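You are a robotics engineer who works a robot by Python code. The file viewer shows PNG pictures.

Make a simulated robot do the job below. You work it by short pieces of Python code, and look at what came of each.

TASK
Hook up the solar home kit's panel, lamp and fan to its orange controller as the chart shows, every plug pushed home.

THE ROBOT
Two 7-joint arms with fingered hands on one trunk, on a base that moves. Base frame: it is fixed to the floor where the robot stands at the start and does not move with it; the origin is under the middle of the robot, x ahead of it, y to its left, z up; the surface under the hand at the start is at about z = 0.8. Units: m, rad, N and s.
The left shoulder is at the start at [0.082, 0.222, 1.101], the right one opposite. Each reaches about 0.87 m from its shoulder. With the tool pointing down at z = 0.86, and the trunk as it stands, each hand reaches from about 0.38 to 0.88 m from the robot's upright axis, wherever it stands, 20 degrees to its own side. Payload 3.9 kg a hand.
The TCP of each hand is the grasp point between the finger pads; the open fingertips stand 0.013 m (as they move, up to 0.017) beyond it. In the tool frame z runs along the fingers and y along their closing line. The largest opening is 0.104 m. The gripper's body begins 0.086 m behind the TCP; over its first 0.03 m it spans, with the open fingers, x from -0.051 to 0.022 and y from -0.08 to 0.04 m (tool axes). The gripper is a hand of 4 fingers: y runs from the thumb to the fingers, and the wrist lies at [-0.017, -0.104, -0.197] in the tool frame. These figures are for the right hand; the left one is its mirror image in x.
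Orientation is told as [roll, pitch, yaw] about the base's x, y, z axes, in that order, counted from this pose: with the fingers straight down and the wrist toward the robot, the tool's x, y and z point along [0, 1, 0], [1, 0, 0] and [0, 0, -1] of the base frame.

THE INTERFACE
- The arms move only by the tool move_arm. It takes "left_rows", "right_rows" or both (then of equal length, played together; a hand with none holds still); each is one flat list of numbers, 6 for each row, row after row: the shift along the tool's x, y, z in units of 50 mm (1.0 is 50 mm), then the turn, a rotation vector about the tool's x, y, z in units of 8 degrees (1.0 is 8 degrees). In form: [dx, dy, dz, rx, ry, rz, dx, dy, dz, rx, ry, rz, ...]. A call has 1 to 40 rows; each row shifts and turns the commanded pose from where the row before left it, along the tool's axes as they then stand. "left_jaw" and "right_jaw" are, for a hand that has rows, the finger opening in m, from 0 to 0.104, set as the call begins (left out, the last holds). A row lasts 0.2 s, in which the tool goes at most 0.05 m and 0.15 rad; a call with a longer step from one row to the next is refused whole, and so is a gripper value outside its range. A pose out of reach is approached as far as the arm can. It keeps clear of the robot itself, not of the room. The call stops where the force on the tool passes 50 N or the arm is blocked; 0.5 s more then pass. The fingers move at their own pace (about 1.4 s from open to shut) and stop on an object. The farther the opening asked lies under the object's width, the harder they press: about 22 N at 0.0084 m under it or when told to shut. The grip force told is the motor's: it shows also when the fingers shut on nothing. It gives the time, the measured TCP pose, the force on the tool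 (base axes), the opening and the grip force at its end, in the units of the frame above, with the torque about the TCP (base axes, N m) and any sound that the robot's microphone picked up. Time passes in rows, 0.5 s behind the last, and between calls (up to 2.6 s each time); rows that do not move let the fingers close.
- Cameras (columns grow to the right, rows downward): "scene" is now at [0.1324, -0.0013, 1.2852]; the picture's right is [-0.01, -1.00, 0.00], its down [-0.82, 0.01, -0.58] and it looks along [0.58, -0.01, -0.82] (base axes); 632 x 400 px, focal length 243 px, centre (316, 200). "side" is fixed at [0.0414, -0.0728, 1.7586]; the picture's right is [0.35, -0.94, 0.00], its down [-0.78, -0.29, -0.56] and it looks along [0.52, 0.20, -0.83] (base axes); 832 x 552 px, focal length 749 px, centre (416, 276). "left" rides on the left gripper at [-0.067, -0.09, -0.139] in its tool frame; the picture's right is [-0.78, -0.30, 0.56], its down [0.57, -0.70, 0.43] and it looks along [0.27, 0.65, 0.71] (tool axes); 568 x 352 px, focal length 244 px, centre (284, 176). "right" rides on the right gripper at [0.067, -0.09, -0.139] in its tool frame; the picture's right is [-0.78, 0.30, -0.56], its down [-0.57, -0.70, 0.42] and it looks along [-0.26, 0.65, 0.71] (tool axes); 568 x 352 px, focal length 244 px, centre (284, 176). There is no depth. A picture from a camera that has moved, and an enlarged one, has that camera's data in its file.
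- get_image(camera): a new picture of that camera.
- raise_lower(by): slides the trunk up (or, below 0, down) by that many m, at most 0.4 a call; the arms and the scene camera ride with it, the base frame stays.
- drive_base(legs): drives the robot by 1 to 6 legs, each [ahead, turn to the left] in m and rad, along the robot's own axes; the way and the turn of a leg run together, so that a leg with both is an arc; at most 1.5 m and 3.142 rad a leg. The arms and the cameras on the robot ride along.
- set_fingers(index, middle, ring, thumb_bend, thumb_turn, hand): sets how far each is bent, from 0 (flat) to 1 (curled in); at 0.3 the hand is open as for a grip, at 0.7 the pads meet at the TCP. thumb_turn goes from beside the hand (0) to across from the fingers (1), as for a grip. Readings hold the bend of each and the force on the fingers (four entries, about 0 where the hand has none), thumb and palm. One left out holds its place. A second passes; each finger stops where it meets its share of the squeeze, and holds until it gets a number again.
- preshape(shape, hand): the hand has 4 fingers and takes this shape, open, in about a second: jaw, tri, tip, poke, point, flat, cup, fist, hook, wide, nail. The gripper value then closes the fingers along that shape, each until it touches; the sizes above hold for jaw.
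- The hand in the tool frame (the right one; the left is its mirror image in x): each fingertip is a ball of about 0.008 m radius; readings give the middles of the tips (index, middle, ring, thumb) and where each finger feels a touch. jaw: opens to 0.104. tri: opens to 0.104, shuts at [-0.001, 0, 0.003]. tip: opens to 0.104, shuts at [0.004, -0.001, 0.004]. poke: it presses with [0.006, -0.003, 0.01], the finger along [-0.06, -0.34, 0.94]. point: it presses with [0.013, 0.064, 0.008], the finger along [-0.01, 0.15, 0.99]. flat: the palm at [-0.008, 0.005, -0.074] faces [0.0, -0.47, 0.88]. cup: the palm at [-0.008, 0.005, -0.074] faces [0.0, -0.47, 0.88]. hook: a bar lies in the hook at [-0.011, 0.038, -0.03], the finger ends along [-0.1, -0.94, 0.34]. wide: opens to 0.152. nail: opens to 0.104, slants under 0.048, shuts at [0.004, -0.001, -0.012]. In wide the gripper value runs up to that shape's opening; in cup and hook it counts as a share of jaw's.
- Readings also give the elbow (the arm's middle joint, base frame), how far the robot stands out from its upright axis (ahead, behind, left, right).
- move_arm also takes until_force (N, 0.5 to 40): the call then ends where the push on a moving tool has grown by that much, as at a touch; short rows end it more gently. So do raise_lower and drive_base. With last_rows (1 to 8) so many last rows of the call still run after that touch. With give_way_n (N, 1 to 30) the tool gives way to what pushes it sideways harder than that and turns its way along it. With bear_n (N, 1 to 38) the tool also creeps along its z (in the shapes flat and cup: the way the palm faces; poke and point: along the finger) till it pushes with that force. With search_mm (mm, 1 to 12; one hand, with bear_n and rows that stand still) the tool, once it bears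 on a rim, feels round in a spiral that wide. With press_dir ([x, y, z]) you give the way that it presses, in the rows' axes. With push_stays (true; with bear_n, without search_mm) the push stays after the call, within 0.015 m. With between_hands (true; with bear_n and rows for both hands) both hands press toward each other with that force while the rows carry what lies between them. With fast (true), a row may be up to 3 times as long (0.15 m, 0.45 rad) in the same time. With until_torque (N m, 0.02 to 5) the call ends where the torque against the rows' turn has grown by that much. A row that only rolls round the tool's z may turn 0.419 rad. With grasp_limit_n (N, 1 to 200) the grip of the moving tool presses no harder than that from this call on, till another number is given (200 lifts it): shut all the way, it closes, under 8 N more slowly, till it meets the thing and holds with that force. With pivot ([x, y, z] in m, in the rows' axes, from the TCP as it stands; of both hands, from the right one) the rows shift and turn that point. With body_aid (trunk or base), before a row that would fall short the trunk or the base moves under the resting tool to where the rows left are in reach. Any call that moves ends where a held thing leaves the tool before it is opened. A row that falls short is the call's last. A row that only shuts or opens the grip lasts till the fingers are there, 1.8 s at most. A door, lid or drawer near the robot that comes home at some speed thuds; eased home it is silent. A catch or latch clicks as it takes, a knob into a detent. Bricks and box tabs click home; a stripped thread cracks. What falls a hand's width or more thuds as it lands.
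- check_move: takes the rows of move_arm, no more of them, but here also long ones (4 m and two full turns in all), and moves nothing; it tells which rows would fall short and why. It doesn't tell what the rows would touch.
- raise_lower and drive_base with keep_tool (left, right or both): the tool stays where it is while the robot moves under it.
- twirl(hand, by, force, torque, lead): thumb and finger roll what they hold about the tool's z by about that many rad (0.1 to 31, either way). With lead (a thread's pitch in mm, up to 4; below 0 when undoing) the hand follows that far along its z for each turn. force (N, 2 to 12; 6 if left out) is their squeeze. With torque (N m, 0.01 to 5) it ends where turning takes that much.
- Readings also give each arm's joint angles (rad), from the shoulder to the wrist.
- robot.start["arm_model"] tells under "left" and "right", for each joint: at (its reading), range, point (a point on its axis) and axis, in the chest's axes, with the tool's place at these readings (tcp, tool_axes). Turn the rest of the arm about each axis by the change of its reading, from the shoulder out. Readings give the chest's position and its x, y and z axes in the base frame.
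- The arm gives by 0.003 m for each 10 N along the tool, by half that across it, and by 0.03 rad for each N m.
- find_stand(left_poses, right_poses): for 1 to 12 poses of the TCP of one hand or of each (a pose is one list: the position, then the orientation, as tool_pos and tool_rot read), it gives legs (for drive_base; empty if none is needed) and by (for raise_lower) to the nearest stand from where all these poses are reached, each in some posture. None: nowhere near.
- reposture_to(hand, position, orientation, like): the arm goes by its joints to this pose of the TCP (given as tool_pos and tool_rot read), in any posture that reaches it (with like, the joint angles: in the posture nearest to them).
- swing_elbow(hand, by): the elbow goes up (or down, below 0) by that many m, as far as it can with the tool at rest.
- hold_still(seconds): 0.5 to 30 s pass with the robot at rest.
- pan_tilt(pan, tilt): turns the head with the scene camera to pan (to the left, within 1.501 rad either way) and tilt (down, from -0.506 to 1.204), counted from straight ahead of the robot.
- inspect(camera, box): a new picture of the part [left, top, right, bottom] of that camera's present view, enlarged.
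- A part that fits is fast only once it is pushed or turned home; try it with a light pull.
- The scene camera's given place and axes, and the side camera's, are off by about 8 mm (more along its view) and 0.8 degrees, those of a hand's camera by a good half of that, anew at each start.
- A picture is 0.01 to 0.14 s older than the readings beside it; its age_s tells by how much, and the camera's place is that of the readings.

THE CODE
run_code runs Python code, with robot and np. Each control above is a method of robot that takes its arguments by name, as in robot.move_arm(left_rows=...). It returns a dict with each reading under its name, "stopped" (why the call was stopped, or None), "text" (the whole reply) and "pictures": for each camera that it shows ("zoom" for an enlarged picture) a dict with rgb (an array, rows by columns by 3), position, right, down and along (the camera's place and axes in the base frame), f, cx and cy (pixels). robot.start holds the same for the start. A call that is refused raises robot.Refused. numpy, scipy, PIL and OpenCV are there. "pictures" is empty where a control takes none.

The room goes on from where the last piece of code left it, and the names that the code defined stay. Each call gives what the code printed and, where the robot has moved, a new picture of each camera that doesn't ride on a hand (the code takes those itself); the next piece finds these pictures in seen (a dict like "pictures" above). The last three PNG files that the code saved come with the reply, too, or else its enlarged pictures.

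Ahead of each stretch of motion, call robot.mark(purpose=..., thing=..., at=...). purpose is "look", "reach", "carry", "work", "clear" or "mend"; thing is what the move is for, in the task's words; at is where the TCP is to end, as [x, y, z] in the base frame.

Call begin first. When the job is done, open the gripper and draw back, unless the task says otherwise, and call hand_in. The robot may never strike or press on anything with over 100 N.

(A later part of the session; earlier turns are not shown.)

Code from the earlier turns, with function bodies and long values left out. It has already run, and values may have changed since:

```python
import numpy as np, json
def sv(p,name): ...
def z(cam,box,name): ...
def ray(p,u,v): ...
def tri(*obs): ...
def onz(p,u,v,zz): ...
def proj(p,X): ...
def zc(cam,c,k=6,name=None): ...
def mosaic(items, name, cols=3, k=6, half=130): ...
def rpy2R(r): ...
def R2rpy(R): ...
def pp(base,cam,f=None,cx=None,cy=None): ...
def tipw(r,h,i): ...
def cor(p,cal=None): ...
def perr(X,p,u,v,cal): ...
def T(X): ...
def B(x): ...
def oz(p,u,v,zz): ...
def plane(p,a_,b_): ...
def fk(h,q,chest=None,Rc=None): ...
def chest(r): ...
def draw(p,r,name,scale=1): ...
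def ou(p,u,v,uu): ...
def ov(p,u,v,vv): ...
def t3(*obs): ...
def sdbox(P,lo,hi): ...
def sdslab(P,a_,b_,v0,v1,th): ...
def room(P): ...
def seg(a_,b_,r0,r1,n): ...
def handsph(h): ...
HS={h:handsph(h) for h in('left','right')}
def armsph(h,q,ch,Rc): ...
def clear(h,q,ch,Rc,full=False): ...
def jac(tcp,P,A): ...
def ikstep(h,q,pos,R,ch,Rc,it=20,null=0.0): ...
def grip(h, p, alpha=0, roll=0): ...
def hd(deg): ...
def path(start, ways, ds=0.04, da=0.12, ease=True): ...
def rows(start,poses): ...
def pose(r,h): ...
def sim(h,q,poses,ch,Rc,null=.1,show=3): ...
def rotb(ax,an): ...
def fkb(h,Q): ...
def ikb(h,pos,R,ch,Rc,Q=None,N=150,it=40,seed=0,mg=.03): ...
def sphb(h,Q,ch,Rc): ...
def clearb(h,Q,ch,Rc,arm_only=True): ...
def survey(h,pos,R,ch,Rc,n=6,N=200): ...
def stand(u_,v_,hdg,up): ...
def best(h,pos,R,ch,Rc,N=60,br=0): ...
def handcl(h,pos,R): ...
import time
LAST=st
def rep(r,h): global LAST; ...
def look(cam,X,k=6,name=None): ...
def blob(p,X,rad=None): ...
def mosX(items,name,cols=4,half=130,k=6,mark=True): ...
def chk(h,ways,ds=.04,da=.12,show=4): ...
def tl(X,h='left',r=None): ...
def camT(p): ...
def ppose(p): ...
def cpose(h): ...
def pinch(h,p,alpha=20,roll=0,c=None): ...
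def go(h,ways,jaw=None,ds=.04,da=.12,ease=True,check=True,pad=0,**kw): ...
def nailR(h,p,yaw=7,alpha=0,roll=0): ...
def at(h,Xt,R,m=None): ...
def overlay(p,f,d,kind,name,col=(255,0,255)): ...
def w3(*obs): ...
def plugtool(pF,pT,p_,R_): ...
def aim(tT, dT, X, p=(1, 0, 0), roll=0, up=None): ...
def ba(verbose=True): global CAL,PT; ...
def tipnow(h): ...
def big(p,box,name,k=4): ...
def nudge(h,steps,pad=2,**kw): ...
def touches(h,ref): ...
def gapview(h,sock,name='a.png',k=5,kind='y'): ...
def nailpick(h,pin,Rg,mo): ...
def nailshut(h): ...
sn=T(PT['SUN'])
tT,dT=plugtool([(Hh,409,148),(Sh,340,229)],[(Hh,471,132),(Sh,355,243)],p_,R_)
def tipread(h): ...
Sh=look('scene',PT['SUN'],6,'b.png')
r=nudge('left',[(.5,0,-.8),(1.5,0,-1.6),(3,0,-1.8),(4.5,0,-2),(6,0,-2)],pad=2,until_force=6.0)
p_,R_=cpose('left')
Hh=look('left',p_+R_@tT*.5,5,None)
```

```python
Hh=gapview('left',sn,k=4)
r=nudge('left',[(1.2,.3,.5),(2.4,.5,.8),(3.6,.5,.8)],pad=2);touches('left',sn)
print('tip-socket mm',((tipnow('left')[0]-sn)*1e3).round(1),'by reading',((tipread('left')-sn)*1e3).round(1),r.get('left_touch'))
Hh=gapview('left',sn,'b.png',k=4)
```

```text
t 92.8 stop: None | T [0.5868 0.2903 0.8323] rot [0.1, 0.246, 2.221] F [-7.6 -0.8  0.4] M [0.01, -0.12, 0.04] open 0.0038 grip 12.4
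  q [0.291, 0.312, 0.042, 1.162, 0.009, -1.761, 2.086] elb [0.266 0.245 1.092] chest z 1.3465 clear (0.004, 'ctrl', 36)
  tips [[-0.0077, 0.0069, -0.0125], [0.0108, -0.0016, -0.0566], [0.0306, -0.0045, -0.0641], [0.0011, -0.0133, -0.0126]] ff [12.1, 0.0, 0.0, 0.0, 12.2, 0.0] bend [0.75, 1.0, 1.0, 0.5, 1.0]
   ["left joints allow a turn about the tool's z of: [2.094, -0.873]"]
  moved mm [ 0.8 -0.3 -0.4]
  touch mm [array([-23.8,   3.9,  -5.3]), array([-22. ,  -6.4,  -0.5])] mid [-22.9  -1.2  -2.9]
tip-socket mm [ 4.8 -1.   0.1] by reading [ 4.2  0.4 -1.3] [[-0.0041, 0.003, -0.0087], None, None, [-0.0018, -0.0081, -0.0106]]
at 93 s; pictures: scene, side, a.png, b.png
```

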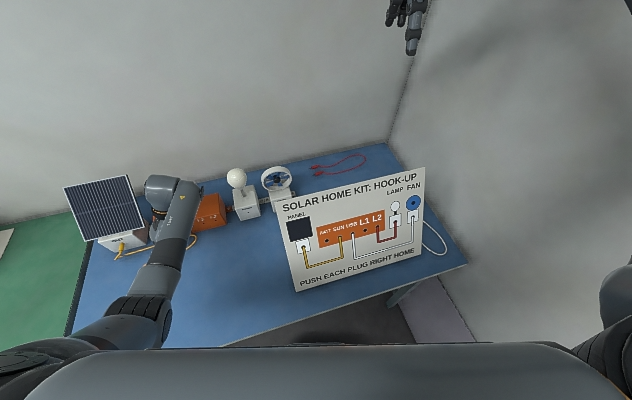

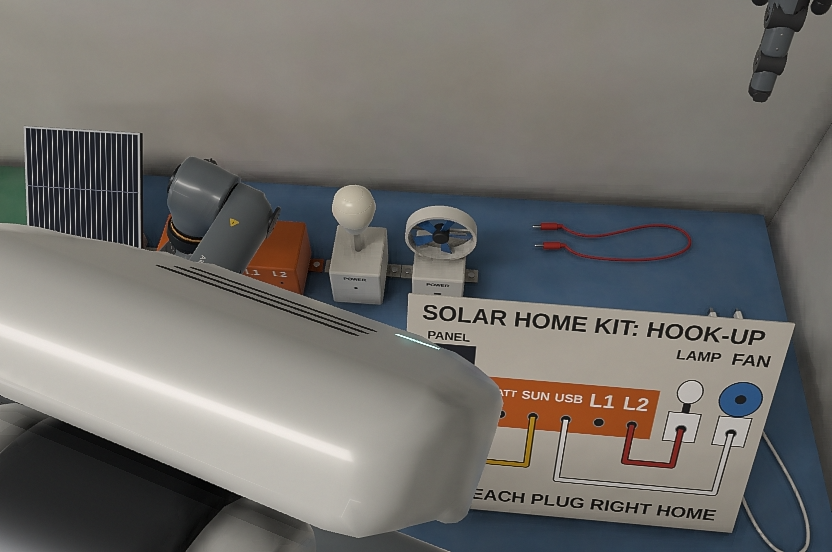

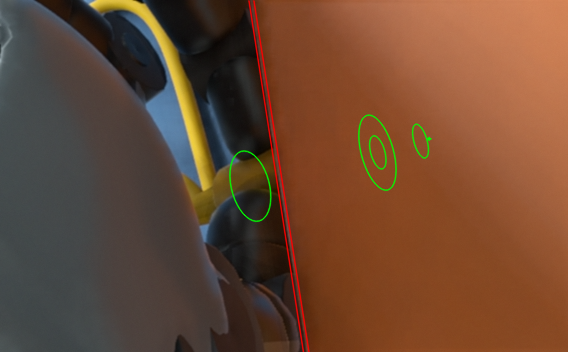

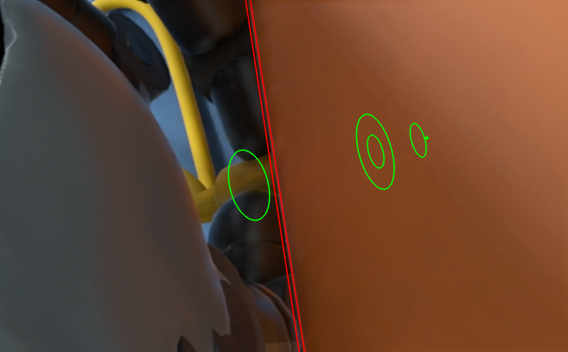

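```python
ms={'left':np.array([-.0032,-.003,-.013]),'right':np.array([.0032,-.003,-.013])}
Rg=nailR('left',hd(0),yaw=31,alpha=26,roll=-10);pc=sn+[-.0365,0,-.0008]
robot.mark(purpose='reach',thing="shoulder of the yellow plug in SUN",at=[float(x) for x in at('left',pc,Rg,ms['left'])])
p_,R_=cpose('left');chk('left',[(at('left',pc,Rg,ms['left']),Rg)],ds=.008,da=.08)
r=robot.move_arm(left_rows=rows((p_,R_),[(p_+B([-.002,0,0]),R_),(p_+B([-.004,0,0]),R_)])+[0.]*6,left_jaw=.022);rep(r,'left')
r=go('left',[(at('left',pc,Rg,ms['left']),Rg)],ds=.008,da=.09,pad=2)
p_,R_=cpose('left');print('pinch now',(T(p_+R_@ms['left'])-sn)*1e3,(T(pose(r,'left')[0]+R_@ms['left'])-sn)*1e3)
Hh=gapview('left',sn)
```

```text
0 [0.586 0.29  0.832] [ 0.27  0.29  0.06  1.19 -0.02 -1.75  2.1 ] err 0.000 (0.006, 'ctrl', 36) elb [0.26 0.24 1.09]
4 [0.582 0.29  0.832] [ 0.15  0.18  0.14  1.36 -0.18 -1.63  2.26] err 0.000 (0.017, 'ctrl', 37) elb [0.21 0.22 1.07]
8 [0.579 0.29  0.832] [ 0.08  0.04  0.22  1.44 -0.35 -1.49  2.35] err 0.000 (0.025, 'ctrl', 37) elb [0.18 0.2  1.06]
worst (0.006, 'ctrl', 36, 0) rows 9
every row is in reach
left fingertips at the last pose, as now bent (base frame): [[0.474, 0.45, 0.843], [0.448, 0.431, 0.88], [0.436, 0.415, 0.883], [0.482, 0.43, 0.848]]
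t 94.0 stop: None | T [0.5864 0.2904 0.8324] rot [0.1, 0.246, 2.221] F [-1.  -0.   0.1] M [0.0, -0.03, 0.02] open 0.0222 grip 0.0
  q [0.284, 0.311, 0.044, 1.175, 0.005, -1.765, 2.084] elb [0.263 0.244 1.093] chest z 1.3461 clear (0.005, 'ctrl', 36)
  tips [[-0.0087, 0.0172, -0.0112], [0.0114, -0.0031, -0.0496], [0.0295, -0.0064, -0.058], [-0.0005, -0.0209, -0.0121]] ff [0.0, 0.0, 0.1, 0.0, 0.0, 0.0] bend [0.72, 0.96, 0.98, 0.5, 1.0]
   ["left joints allow a turn about the tool's z of: [2.094, -0.873]"]
sim q [ 0.08  0.05  0.21  1.45 -0.34 -1.49  2.35] worst (0.007, 'ctrl', 37, 0) rows 8
t 96.2 stop: None | T [0.5786 0.2907 0.8304] rot [-0.308, 0.378, 2.375] F [-0.7  0.8 -1.1] M [-0.04, -0.01, 0.04] open 0.0226 grip 0.0
  q [0.024, 0.229, 0.019, 1.48, -0.147, -1.536, 2.513] elb [0.184 0.251 1.068] chest z 1.346 clear (0.026, 'ctrl', 37)
  tips [[-0.0087, 0.0172, -0.0112], [0.011, -0.0043, -0.0455], [0.0308, -0.0073, -0.055], [0.0, -0.0202, -0.0134]] ff [0.0, 0.0, 0.0, 0.0, 0.1, 0.0] bend [0.72, 0.93, 0.95, 0.5, 1.0]
   ["left joints allow a turn about the tool's z of: [1.92, -1.92]"]
  cpose [0.5789 0.29   0.8309] off mm [-0.4  0.  -1. ] deg [0.05 0.05 0.28]
pinch now [-36.9085   0.0111  -1.7603] [-37.165    0.7212  -2.3072]
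at 96 s; pictures: scene, side, a.png
```

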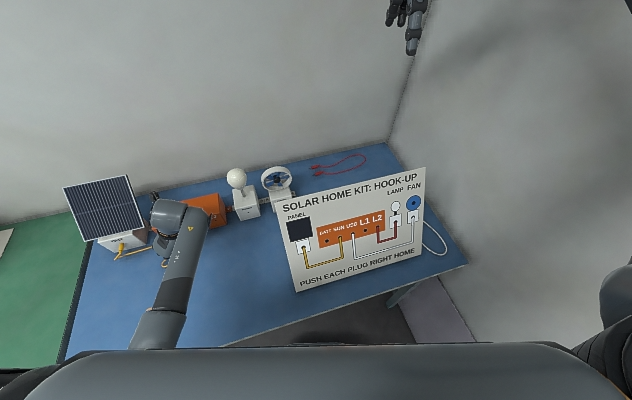

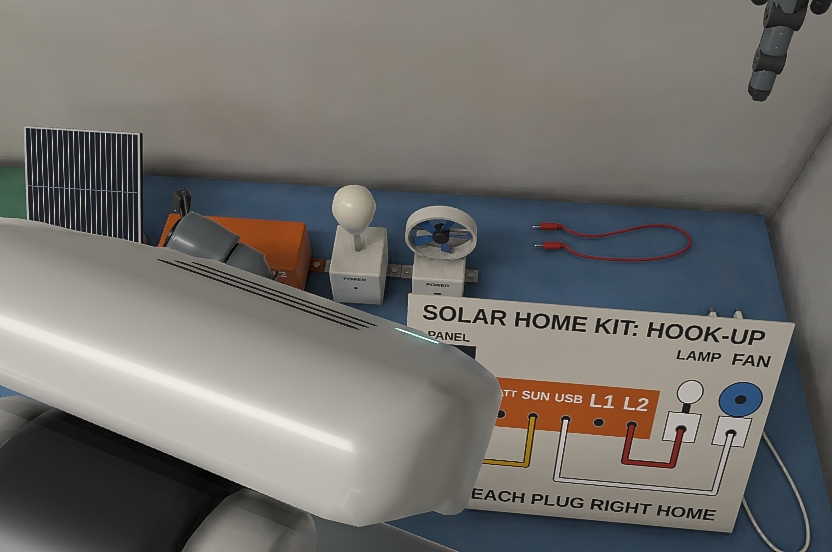

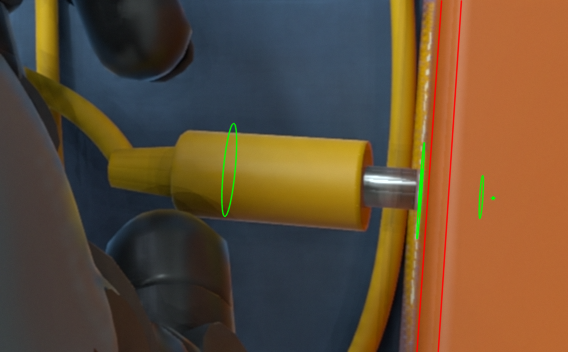

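```python
r=nudge('left',[(-1.6,-.7,-.6)],pad=9,left_jaw=0.0,grasp_limit_n=14);touches('left',sn);print(r.get('left_touch'))
Hh=gapview('left',sn)
```

```text
t 98.7 stop: None | T [0.576  0.2901 0.8305] rot [-0.304, 0.378, 2.376] F [-2.6  0.2 -0.2] M [0.03, -0.01, 0.0] open 0.0002 grip 10.3
  q [0.021, 0.227, 0.019, 1.485, -0.148, -1.536, 2.513] elb [0.183 0.249 1.065] chest z 1.346 clear (0.027, 'ctrl', 37)
  tips [[-0.0082, 0.0037, -0.0106], [0.0106, -0.0024, -0.0568], [0.0294, -0.0043, -0.0626], [0.0011, -0.012, -0.0141]] ff [6.1, 0.1, 0.1, 0.0, 5.3, 0.0] bend [0.76, 1.0, 1.0, 0.5, 1.0]
   ["left joints allow a turn about the tool's z of: [1.92, -1.92]"]
  moved mm [-1.1 -0.5  0.1]
  touch mm [array([-32.1,   3.6,  -7.6]), array([-34. ,  -4.8,  -2.5])] mid [-33.1  -0.6  -5.1]
[[-0.0084, -0.0002, -0.0058], None, None, [-0.0035, -0.008, -0.0098]]
at 99 s; pictures: scene, side, a.png
```

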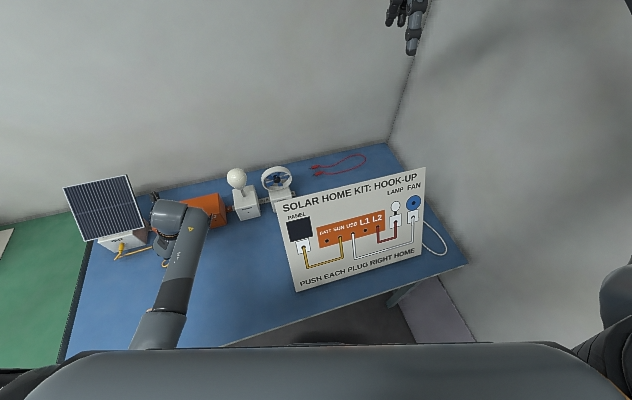

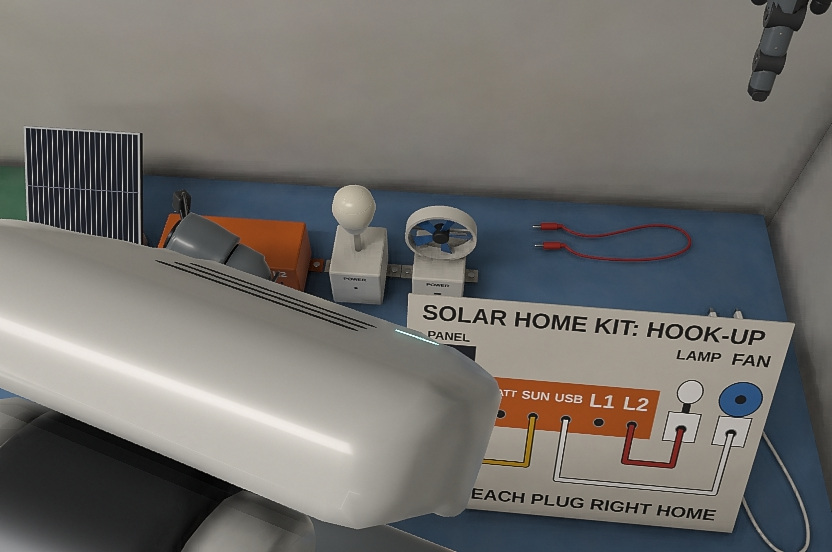

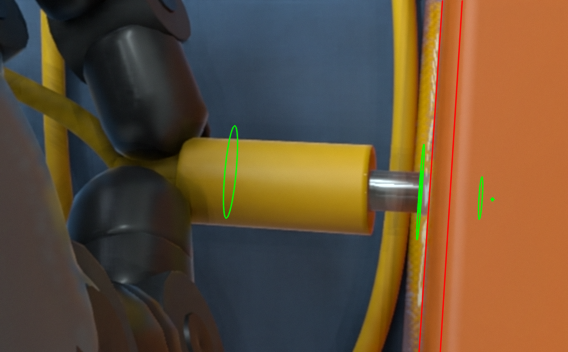

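```python
robot.mark(purpose='work',thing="yellow plug into the controller's SUN socket",at=[float(x) for x in cpose('left')[0]+B([.0065,0,.004])])
r=nudge('left',[(0,.3,1.2),(.5,.6,2.4),(1.5,.8,3.4),(3,.8,3.4)],pad=2);touches('left',sn);print(r.get('left_touch'))
Hh=gapview('left',sn)
```

```text
t 100.0 stop: None | T [0.5771 0.2909 0.8341] rot [-0.303, 0.379, 2.377] F [-4.5  0.6 -1.1] M [-0.01, 0.01, 0.02] open 0.0002 grip 14.4
  q [0.023, 0.229, 0.024, 1.487, -0.145, -1.545, 2.508] elb [0.184 0.246 1.065] chest z 1.3461 clear (0.027, 'ctrl', 37)
  tips [[-0.0082, 0.0037, -0.0106], [0.0103, -0.0024, -0.0566], [0.03, -0.005, -0.0646], [0.0019, -0.01, -0.0137]] ff [13.3, 0.1, 0.1, 0.1, 13.0, 0.0] bend [0.76, 1.0, 1.0, 0.51, 1.0]
   ["left joints allow a turn about the tool's z of: [1.92, -1.92]"]
  moved mm [1.2 2.7 2.2]
  touch mm [array([-32.2,   5.2,  -5.5]), array([-33.9,  -2. ,  -2.7])] mid [-33.1   1.6  -4.1]
[[-0.0067, -0.0005, -0.0061], None, None, [-0.0021, -0.0065, -0.0082]]
at 100 s; pictures: scene, side, a.png
```

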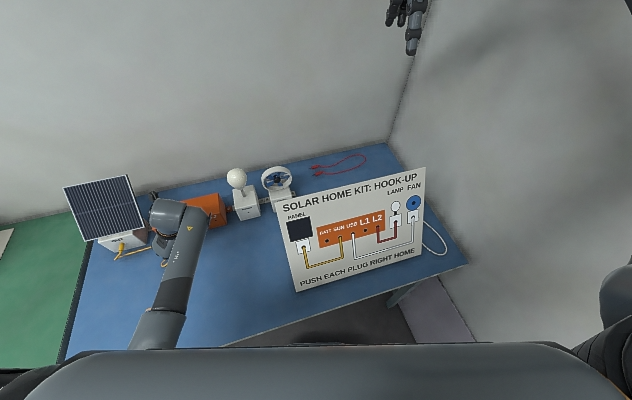

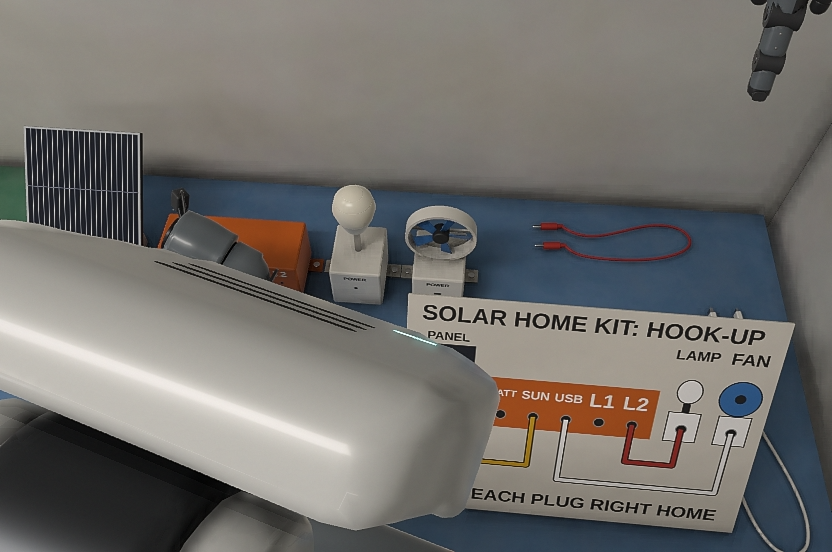

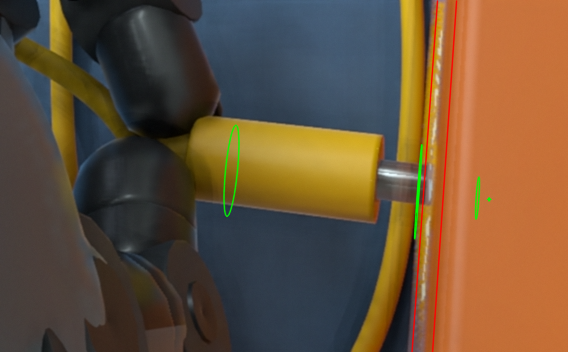

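```python
r=nudge('left',[(.3,-.3,1.2),(.8,-.6,2.4),(1.5,-.8,3.6)],pad=3);touches('left',sn);print(r.get('left_touch'))
Hh=gapview('left',sn)
```

```text
t 101.3 stop: None | T [0.5782 0.2918 0.8366] rot [-0.303, 0.379, 2.379] F [-6.3  1.3 -1.5] M [-0.03, 0.04, 0.07] open 0.0002 grip 13.8
  q [0.03, 0.229, 0.026, 1.492, -0.147, -1.555, 2.506] elb [0.181 0.247 1.068] chest z 1.3461 clear (0.024, 'ctrl', 37)
  tips [[-0.0082, 0.0037, -0.0106], [0.0103, -0.0024, -0.0566], [0.03, -0.005, -0.0646], [0.0019, -0.01, -0.0137]] ff [15.7, 0.0, 0.0, 0.0, 14.7, 0.0] bend [0.76, 1.0, 1.0, 0.52, 1.0]
   ["left joints allow a turn about the tool's z of: [1.92, -1.92]"]
  moved mm [ 0.  -1.3  3.5]
  touch mm [array([-32. ,   4.9,  -1.9]), array([-35.4,  -2.3,   0.4])] mid [-33.7   1.3  -0.8]
[[-0.0075, 0.0002, -0.0062], None, None, [-0.0014, -0.0048, -0.0087]]
at 101 s; pictures: scene, side, a.png
```

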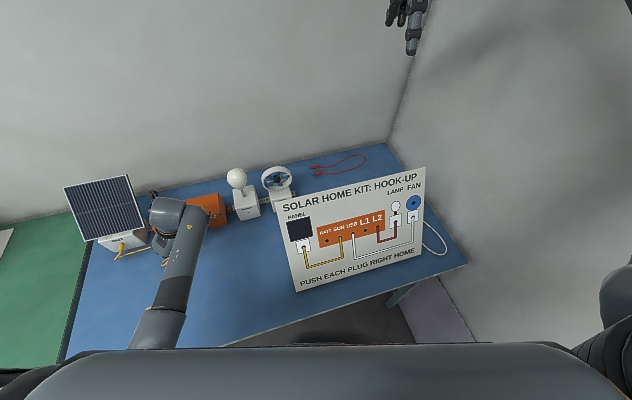

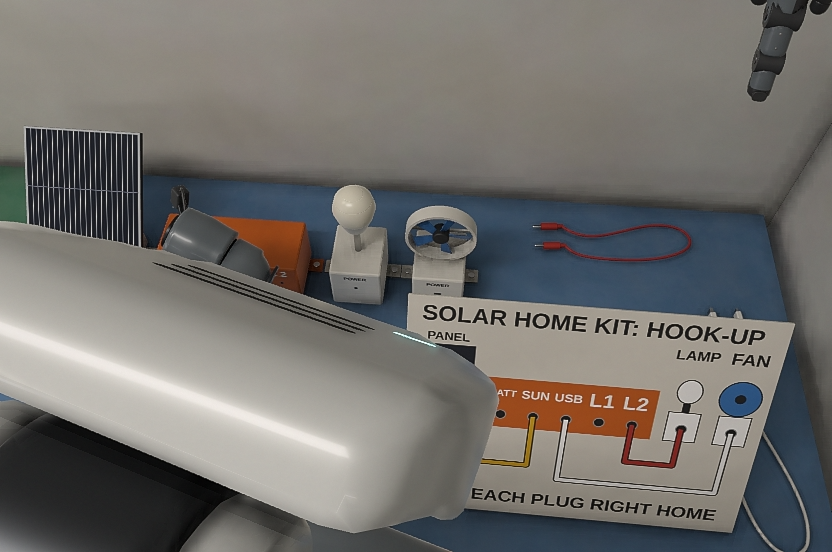

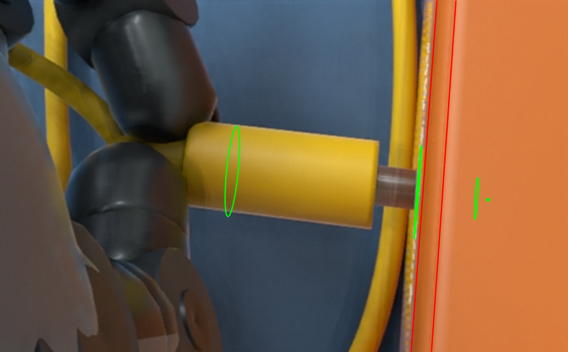

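```python
r=nudge('left',[(1,0,-.7),(2.2,-.1,-1.3)]+[(2.2+1.4*i,-.1-.12*i,-1.3) for i in range(1,7)],pad=2,until_force=15);touches('left',sn);print(r.get('left_touch'))
Hh=gapview('left',sn)
```

```text
t 103.5 stop: None | T [0.5856 0.2906 0.8348] rot [-0.301, 0.377, 2.384] F [-12.5   2.2  -0.9] M [-0.02, -0.1, 0.1] open 0.0002 grip 14.0
  q [0.056, 0.232, 0.028, 1.454, -0.143, -1.548, 2.51] elb [0.193 0.247 1.069] chest z 1.3458 clear (0.02, 'ctrl', 37)
  tips [[-0.0082, 0.0037, -0.0106], [0.0103, -0.0024, -0.0566], [0.03, -0.005, -0.0646], [0.0039, -0.0092, -0.014]] ff [19.7, 0.0, 0.0, 0.1, 15.9, 0.0] bend [0.76, 1.0, 1.0, 0.52, 1.0]
   ["left joints allow a turn about the tool's z of: [1.92, -1.92]", 'heard: snap']
  moved mm [ 6.  -0.7 -0.5]
  touch mm [array([-26.7,   4.3,  -1.7]), array([-29.8,  -2.8,  -1. ])] mid [-28.3   0.7  -1.4]
[[-0.0072, 0.0003, -0.0071], None, None, [-0.0009, -0.0041, -0.008]]
at 104 s; pictures: scene, side, a.png
```

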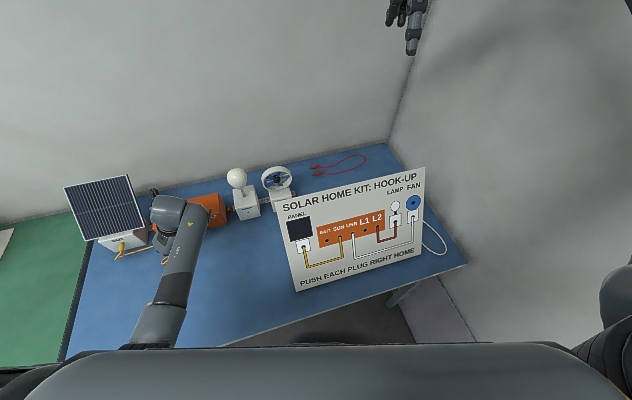

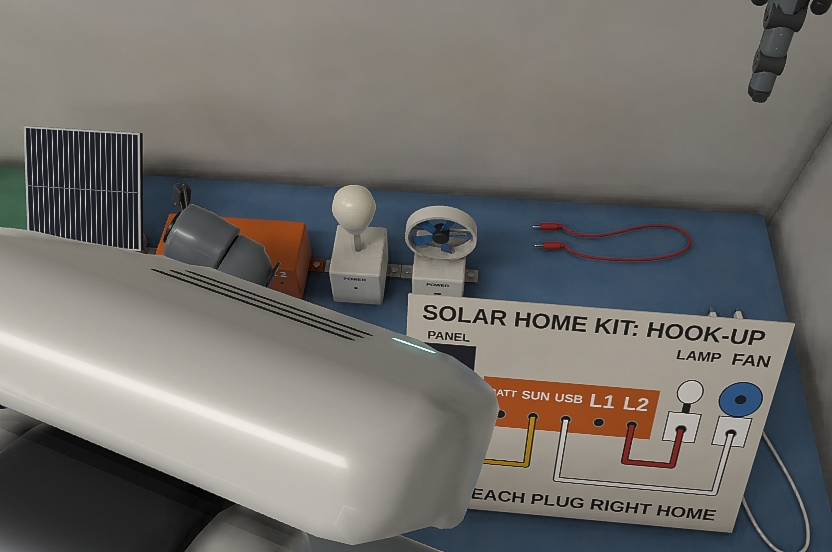

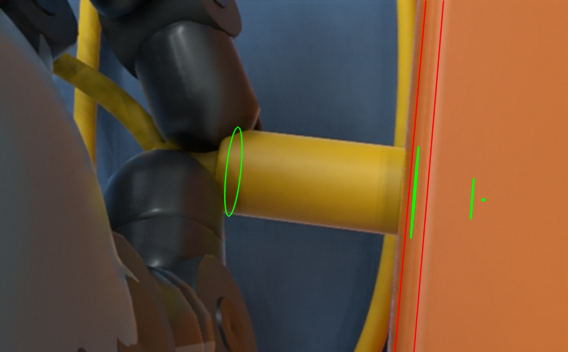

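```python
r=nudge('left',[(-2.5,.3,0),(-5,.6,0),(-7,.8,0),(-9,.8,0),(-10.5,.8,0)],pad=2,until_force=16.5);touches('left',sn)
Hh=gapview('left',sn)
if T(r['left_contact_force'])[0]>2:
    robot.mark(purpose='clear',thing="yellow plug in SUN",at=[float(x) for x in cpose('left')[0]+B([-.02,0,.05])])
    r=nudge('left',[(1.5,0,0)],pad=2,left_jaw=.0235)
    Hh=gapview('left',sn,'b.png')
```

```text
t 105.1 stop: None | T [0.5845 0.2899 0.836 ] rot [-0.306, 0.381, 2.376] F [ 2.8  1.9 -1.4] M [-0.01, 0.06, 0.01] open 0.0002 grip 13.5
  q [0.038, 0.227, 0.03, 1.48, -0.148, -1.548, 2.503] elb [0.188 0.246 1.068] chest z 1.3467 clear (0.021, 'ctrl', 37)
  tips [[-0.0082, 0.0037, -0.0106], [0.0103, -0.0024, -0.0566], [0.03, -0.005, -0.0646], [0.0026, -0.0095, -0.0139]] ff [17.3, 0.0, 0.0, 0.0, 16.2, 0.0] bend [0.76, 1.0, 1.0, 0.52, 1.0]
   ["left joints allow a turn about the tool's z of: [1.92, -1.92]"]
  moved mm [-1.1 -0.9 -0.9]
  touch mm [array([-28.2,   2.3,  -2.8]), array([-31.4,  -3.8,  -1.3])] mid [-29.8  -0.7  -2. ]
t 106.2 stop: None | T [0.5836 0.2912 0.8371] rot [-0.305, 0.379, 2.374] F [-0.7  0.3 -0.3] M [-0.01, -0.01, -0.01] open 0.0247 grip 0.1
  q [0.042, 0.229, 0.03, 1.478, -0.148, -1.548, 2.501] elb [0.188 0.248 1.065] chest z 1.3467 clear (0.02, 'ctrl', 37)
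  tips [[-0.0087, 0.0193, -0.0121], [0.011, -0.0034, -0.0457], [0.0298, -0.007, -0.0544], [-0.0012, -0.0216, -0.0128]] ff [0.0, 0.1, 0.0, 0.0, 0.0, 0.0] bend [0.71, 0.93, 0.95, 0.5, 1.0]
   ["left joints allow a turn about the tool's z of: [1.92, -1.92]"]
  moved mm [1.9 1.5 1.9]
at 106 s; pictures: scene, side, a.png, b.png
```

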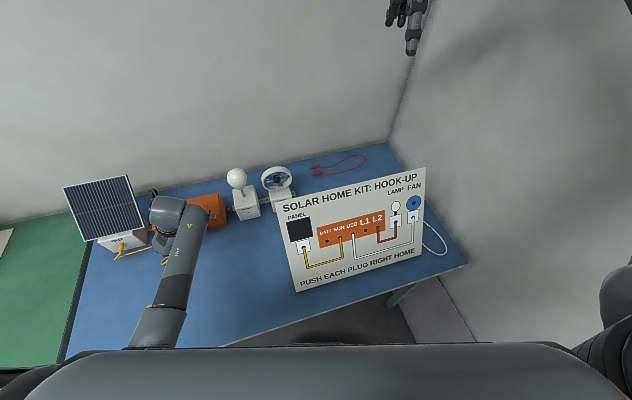

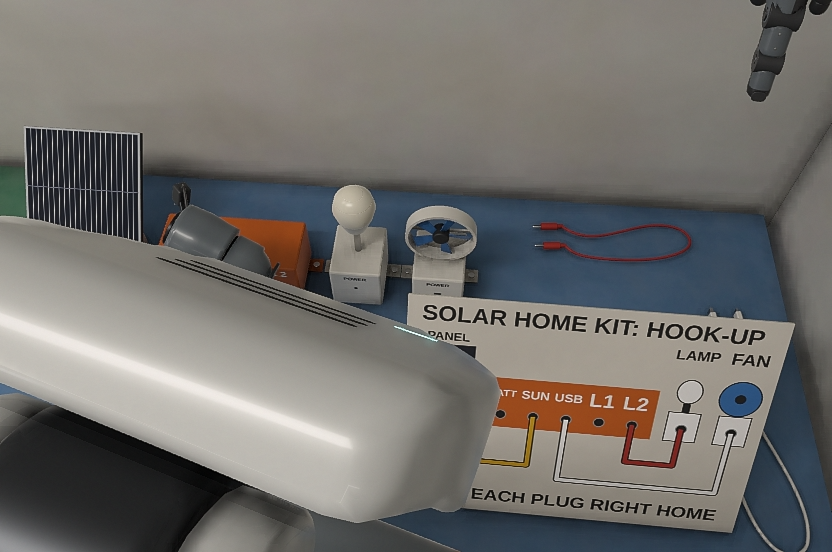

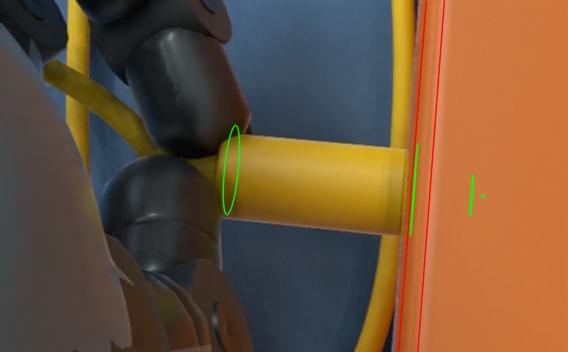

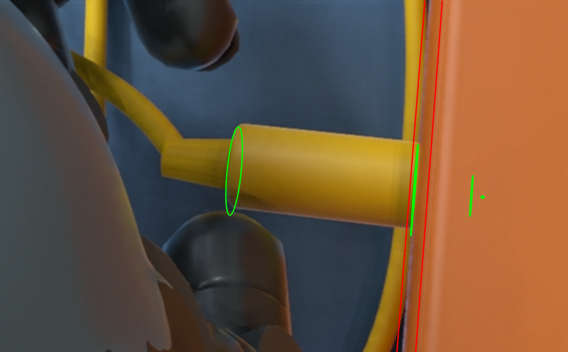

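```python
def handsph2(h,shape):
    s=[]
    for x in(-.031,.002): s+=seg((x,-.055,-.13),(x,.02,-.088),.022,.02,5)+seg((x,-.06,-.135),(x,-.055,-.10),.021,.021,2)
    s+=seg((-.017,-.071,-.153),(-.017,-.05,-.125),.04,.036,2)
    s+=seg((.070,-.098,-.148),(.012,-.075,-.15),.016,.011,4)
    s+=[(np.array(p),r) for p,r in(((.013,.030,-.078),.012),((-.011,.030,-.078),.012),((-.036,.028,-.08),.012),((-.011,.018,-.036),.01),((-.035,.016,-.04),.011),((.003,-.048,-.075),.017))]
    if shape=='tip': s+=[(np.array(p),r) for p,r in(((.009,.026,-.036),.0105),((.008,.017,-.012),.0095),((.001,-.047,-.042),.013),((0,-.028,-.012),.0105))]
    else: s+=[(np.array(p),r) for p,r in(((.010,.043,-.042),.0105),((.009,.027,-.018),.0095),((.001,-.056,-.045),.013),((0,-.036,-.02),.0105))]
    C=np.array([p for p,r in s]);r=np.array([r for p,r in s])
    if h=='left': C[:,0]*=-1
    return C,r
HS['left']=handsph2('left','nail');HS['right']=handsph2('right','tip')
_room=room
def room(P):
    D=_room(P+np.array([.0025,0,0]));D['bulb']=np.linalg.norm(P-[.656,.062,.98],axis=1)-.03
    D['stem']=np.hypot(np.hypot(P[:,0]-.656,P[:,1]-.062),np.maximum(P[:,2]-.96,0))-np.clip(.006+(P[:,2]-.925)*.6,.006,.02);return D
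CW=np.array([.36,.93,.05]);MW=np.array([.0036,-.002,.0035])
def wpose(X,hdg,alpha,roll=0):
    R=pinch('right',hd(hdg),alpha,roll,c=CW);return B(X)-R@MW,R
def npose(X,hdg,yaw=10,alpha=0,roll=0,m=(.004,-.002,-.009)):
    R=nailR('right',hd(hdg),yaw,alpha,roll);return B(X)-R@np.array(m),R
us,fn,lp,l2=[T(PT[n]) for n in('USB','FAN','LAMP','L2')]
KP={'pickC':wpose([.628,-.509,.81],5,15),'fan':wpose(fn+[-.018,0,0],0,15,90),'pickA':wpose([.62,-.469,.81],6,27),'usb':wpose(us+[-.018,0,0],0,27,90),
'r1':npose([.7875,-.233,.806],95),'r2':npose([.748,-.237,.806],95),'lamp':npose(lp+[-.02,0,0],0,roll=15),'L2':npose(l2+[-.02,0,0],0,roll=15),
'lampS':npose(lp+[-.034,0,0],0,31,26,10),'L2S':npose(l2+[-.034,0,0],0,31,26,10)}
for k,(p,R) in KP.items(): print(k,handcl('right',p,R),'wrist',T(p+R@[-.017,-.104,-.197]).round(3))
t0=time.time()
for u_,v_,hg,up in [(u_,v_,hg,up) for u_ in(.06,) for v_ in(-.2,-.1,0) for hg in(35,55,75) for up in(.2,.3)]:
    ch,Rc=stand(u_,v_,hg,up);o=[best('right',*KP[k],ch,Rc,N=40)[0] for k in KP];print(u_,v_,hg,up,o)
print(time.time()-t0)
```

```text
pickC [('table', 0.015), ('side', 0.043), ('foot', 0.086)] wrist [ 0.585 -0.4    1.003]
fan [('table', 0.005), ('fan', 0.005), ('foot', 0.024)] wrist [ 0.563 -0.252  0.959]
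pickA [('table', 0.014), ('foot', 0.051), ('strut1', 0.075)] wrist [ 0.536 -0.365  0.992]
usb [('table', 0.005), ('ctrl', 0.009), ('lamp', 0.02)] wrist [0.523 0.069 0.959]
r1 [('table', -0.001), ('back', 0.025), ('ring', 0.038)] wrist [ 0.684 -0.245  0.994]
r2 [('table', -0.001), ('ring', 0.035), ('back', 0.065)] wrist [ 0.645 -0.249  0.994]
lamp [('bulb', 0.001), ('lamp', 0.004), ('stem', 0.016)] wrist [0.592 0.113 1.055]
L2 [('ctrl', 0.005), ('lamp', 0.023), ('table', 0.035)] wrist [0.591 0.223 1.055]
lampS [('lamp', 0.016), ('bulb', 0.016), ('table', 0.033)] wrist [0.529 0.126 1.045]
L2S [('ctrl', 0.016), ('table', 0.033), ('lamp', 0.059)] wrist [0.529 0.236 1.045]
0.06 -0.2 35 0.2 [0.075, 0.08, 0.039, 0.025, 0.092, 0.09, 0.009, -1, 0.034, -1]
0.06 -0.2 35 0.3 [0.077, 0.08, 0.039, -1, 0.09, 0.09, -1, -1, 0.04, -1]
0.06 -0.2 55 0.2 [0.077, 0.079, 0.039, 0.023, 0.09, 0.095, 0.031, 0.104, 0.037, 0.112]
0.06 -0.2 55 0.3 [0.077, 0.081, 0.039, 0.025, 0.088, 0.091, 0.03, -1, 0.035, -1]
0.06 -0.2 75 0.2 [0.077, 0.079, 0.038, 0.054, 0.088, 0.084, 0.036, 0.105, 0.075, 0.119]
0.06 -0.2 75 0.3 [0.079, 0.079, 0.04, 0.048, 0.091, 0.089, 0.034, 0.106, 0.074, 0.115]
0.06 -0.1 35 0.2 [0.078, 0.08, 0.04, 0.025, 0.089, 0.097, 0.008, 0.077, 0.036, 0.111]
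0.06 -0.1 35 0.3 [0.079, 0.079, 0.039, 0.016, 0.09, 0.1, 0.029, -1, 0.034, -1]
0.06 -0.1 55 0.2 [0.078, 0.078, 0.039, 0.052, 0.087, 0.083, 0.029, 0.082, 0.039, 0.12]
0.06 -0.1 55 0.3 [0.079, 0.08, 0.04, 0.043, 0.088, 0.09, 0.035, 0.094, 0.038, 0.116]
0.06 -0.1 75 0.2 [0.02, 0.078, -0.01, 0.053, 0.087, 0.088, 0.036, 0.104, 0.077, 0.124]
0.06 -0.1 75 0.3 [0.082, 0.079, 0.04, 0.052, 0.087, 0.092, 0.038, 0.105, 0.076, 0.122]
0.06 0 35 0.2 [0.081, 0.074, 0.041, 0.041, 0.088, 0.098, 0.008, 0.083, 0.037, 0.118]
0.06 0 35 0.3 [0.082, 0.079, 0.039, 0.021, 0.085, 0.099, 0.016, 0.079, 0.059, 0.114]
0.06 0 55 0.2 [0.083, 0.079, 0.038, 0.054, 0.087, 0.094, 0.008, 0.086, 0.041, 0.124]
0.06 0 55 0.3 [0.075, 0.078, 0.041, 0.052, 0.08, 0.091, 0.036, 0.087, 0.04, 0.124]
0.06 0 75 0.2 [0.076, 0.078, 0.042, 0.044, 0.078, 0.094, 0.037, 0.111, 0.081, 0.124]
0.06 0 75 0.3 [0.021, 0.079, 0.04, 0.047, 0.074, 0.095, 0.035, 0.111, 0.079, 0.123]
11.490317821502686
at 106 s; pictures: none, as the robot has not moved
```

```python
def survey2(h,pos,R,ch,Rc,n=5,N=200,mincl=.02):
    Q,ok=ikb(h,pos,R,ch,Rc,N=N,mg=.08);Q=Q[ok]
    if not len(Q): print('  none');return
    cl,nm,E=clearb(h,Q,ch,Rc)
    for br in(1,-1):
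        I=np.where((Q[:,5]*br>0)&(cl>mincl))[0];I=I[np.argsort(Q[I,2])]
        for i in (I[np.unique(np.linspace(0,len(I)-1,n).astype(int))] if len(I) else []): print('  ',Q[i].round(2),'cl %.3f'%cl[i],nm[i],'elb',E[i].round(2))
ch,Rc=stand(.05,-.05,55,.25)
print(LAST['right_joint angles'])
for k in ('pickC','fan','pickA','usb','r1','lamp','L2'): print(k);survey2('right',*KP[k],ch,Rc)
```

```text
[1.415, 1.115, -0.693, 1.557, -1.894, 1.641, -2.482]
pickC
   [ 0.44  1.48 -2.49  1.13 -0.81  0.13 -0.75] cl 0.084 chart elb [ 0.53 -0.25  1.31]
   [ 0.3   1.53 -2.22  1.11 -1.11  0.21 -0.56] cl 0.082 chart elb [ 0.52 -0.27  1.31]
   [ 0.01  1.57 -1.75  1.1  -1.4   0.33 -0.45] cl 0.080 chart elb [ 0.51 -0.29  1.32]
   [-0.86  1.28 -0.23  1.09 -2.04  0.74 -0.56] cl 0.064 chart elb [ 0.42 -0.37  1.3 ]
   [ 2.51  2.45  2.49  0.88 -1.82  0.56 -0.61] cl 0.073 chart elb [ 0.44 -0.33  1.31]
   [ 0.45  1.51 -2.49  1.39  0.52 -0.17 -2.1 ] cl 0.026 chart elb [ 0.53 -0.25  1.32]
   [ 0.44  1.51 -2.49  1.39  0.53 -0.17 -2.1 ] cl 0.026 chart elb [ 0.53 -0.25  1.32]
   [ 0.45  1.51 -2.49  1.39  0.52 -0.17 -2.1 ] cl 0.026 chart elb [ 0.53 -0.25  1.32]
   [ 0.44  1.52 -2.48  1.39  0.54 -0.17 -2.11] cl 0.026 chart elb [ 0.53 -0.25  1.32]
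   [ 0.32  1.56 -2.27  1.42  0.68 -0.24 -2.33] cl 0.022 chart elb [ 0.52 -0.27  1.32]
fan
   [ 0.79  1.31 -2.49  1.31 -1.84 -1.12  0.59] cl 0.078 chart elb [ 0.56 -0.18  1.29]
   [ 0.61  1.42 -2.17  1.33 -2.04 -1.    0.64] cl 0.078 chart elb [ 0.55 -0.21  1.3 ]
   [ 0.01  1.5  -1.29  1.4  -2.47 -0.79  0.83] cl 0.079 chart elb [ 0.51 -0.28  1.3 ]
   [-0.35  1.44 -0.78  1.44 -2.78 -0.68  1.01] cl 0.069 chart elb [ 0.48 -0.31  1.29]
   [-0.7   1.15 -0.16  1.57  2.74 -0.61  1.51] cl 0.028 chart elb [ 0.41 -0.36  1.26]
pickA
   [ 0.64  1.41 -2.49  1.35 -2.42  0.35  1.  ] cl 0.038 chart elb [ 0.55 -0.21  1.3 ]
   [ 0.6   1.44 -2.41  1.35 -2.4   0.36  0.94] cl 0.038 chart elb [ 0.54 -0.22  1.31]
   [ 0.39  1.54 -2.1   1.35 -2.35  0.41  0.73] cl 0.038 chart elb [ 0.53 -0.25  1.32]
   [-0.32  1.59 -1.19  1.36 -2.31  0.53  0.4 ] cl 0.039 chart elb [ 0.49 -0.31  1.33]
   [ 2.48  2.38  2.49  1.17 -2.37  0.56  0.12] cl 0.040 chart elb [ 0.45 -0.33  1.32]
usb
   [ 1.01  1.04 -1.99  1.68  2.4   0.59  2.84] cl 0.053 bulb elb [ 0.56 -0.07  1.28]
   [ 0.61  1.12 -1.41  1.66  2.57  0.34  2.36] cl 0.042 chart elb [ 0.55 -0.14  1.24]
   [ 0.44  1.1  -1.17  1.62  2.78  0.24  2.03] cl 0.040 chart elb [ 0.53 -0.16  1.22]
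   [ 0.44  1.1  -1.17  1.62  2.78  0.24  2.03] cl 0.040 chart elb [ 0.53 -0.16  1.22]
   [ 0.44  1.1  -1.17  1.62  2.78  0.24  2.03] cl 0.040 chart elb [ 0.53 -0.16  1.22]
r1
   [ 0.35  1.5  -1.51  1.14 -2.78  0.22 -0.91] cl 0.082 back elb [ 0.54 -0.24  1.31]
   [ 0.35  1.5  -1.51  1.14 -2.78  0.22 -0.91] cl 0.082 back elb [ 0.54 -0.24  1.31]
   [ 0.07  1.48 -1.12  1.09 -2.51  0.2  -1.34] cl 0.075 back elb [ 0.52 -0.27  1.3 ]
   [-0.12  1.43 -0.84  1.06 -2.34  0.21 -1.65] cl 0.075 back elb [ 0.51 -0.28  1.28]
   [-0.46  1.    0.1   1.03 -2.27  0.41 -2.51] cl 0.045 chart elb [ 0.42 -0.32  1.21]
   [ 0.77  1.39 -2.46  1.03 -0.95 -0.3  -2.26] cl 0.087 ring elb [ 0.55 -0.19  1.31]
   [ 0.18  1.49 -1.57  1.08 -0.71 -0.21 -2.92] cl 0.085 ring elb [ 0.52 -0.26  1.3 ]
   [-0.09  1.45 -1.18  1.12 -0.44 -0.21  2.92] cl 0.086 ring elb [ 0.5  -0.29  1.28]
   [-0.47  1.12 -0.35  1.22  0.18 -0.37  1.7 ] cl 0.030 chart elb [ 0.44 -0.33  1.22]
   [ 0.91  0.6   2.49  1.09 -0.53 -0.68 -1.25] cl 0.075 back elb [ 0.52 -0.03  1.21]
lamp
   [ 1.42 -0.32  2.39  1.79  1.6   1.   -1.66] cl 0.037 bulb elb [0.31 0.17 1.26]
   [ 1.42 -0.32  2.39  1.79  1.6   1.   -1.66] cl 0.037 bulb elb [0.31 0.17 1.26]
   [ 1.48 -0.26  2.49  1.78  1.53  0.93 -1.66] cl 0.037 bulb elb [0.33 0.17 1.28]
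   [ 1.48 -0.26  2.49  1.78  1.53  0.93 -1.66] cl 0.037 bulb elb [0.33 0.17 1.28]
   [ 1.48 -0.26  2.49  1.78  1.53  0.93 -1.66] cl 0.037 bulb elb [0.33 0.17 1.28]
   [ 1.48  1.04 -2.44  1.78  1.8  -0.75 -2.86] cl 0.029 bulb elb [ 0.56 -0.03  1.38]
   [ 0.86  1.28 -1.63  1.8   1.41 -1.17 -2.85] cl 0.029 bulb elb [ 0.56 -0.13  1.3 ]
   [ 0.1  -0.05  0.27  1.52 -0.29 -1.92  2.41] cl 0.027 chart elb [ 0.3  -0.07  1.06]
   [ 1.39 -0.3   2.41  1.4  -1.77 -1.    1.91] cl 0.033 bulb elb [0.32 0.17 1.26]
   [ 1.43 -0.26  2.49  1.4  -1.84 -0.95  1.92] cl 0.033 bulb elb [0.33 0.17 1.27]
L2
   [ 1.42  0.77 -2.49  1.13 -0.77  0.93 -0.27] cl 0.081 bulb elb [0.53 0.04 1.34]
   [ 1.01  0.94 -1.66  1.09 -1.46  1.26 -0.12] cl 0.083 bulb elb [ 0.55 -0.04  1.27]
   [ 0.56  0.8  -0.77  1.1  -2.12  1.62 -0.19] cl 0.058 bulb elb [ 0.52 -0.08  1.18]
   [ 0.32  0.01  0.44  1.33  2.78  1.92 -0.84] cl 0.025 chart elb [ 0.35 -0.03  1.08]
   [ 1.52 -0.22  2.49  1.47  1.26  1.   -1.28] cl 0.075 bulb elb [0.34 0.17 1.29]
   [ 1.03  0.98 -1.67  1.5   1.57 -1.24 -2.87] cl 0.111 bulb elb [ 0.55 -0.04  1.28]
   [ 0.42 -0.16  0.39  1.17 -0.46 -1.84  2.5 ] cl 0.043 self elb [0.32 0.02 1.09]
   [ 0.5  -0.26  0.6   1.15 -0.65 -1.78  2.41] cl 0.037 self elb [0.3  0.04 1.11]
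   [ 1.37 -0.31  2.32  1.08 -1.88 -1.14  2.23] cl 0.085 self elb [0.32 0.16 1.25]
   [ 1.44 -0.25  2.49  1.09 -2.03 -1.07  2.26] cl 0.092 self elb [0.33 0.17 1.27]
at 106 s; pictures: none, as the robot has not moved
```

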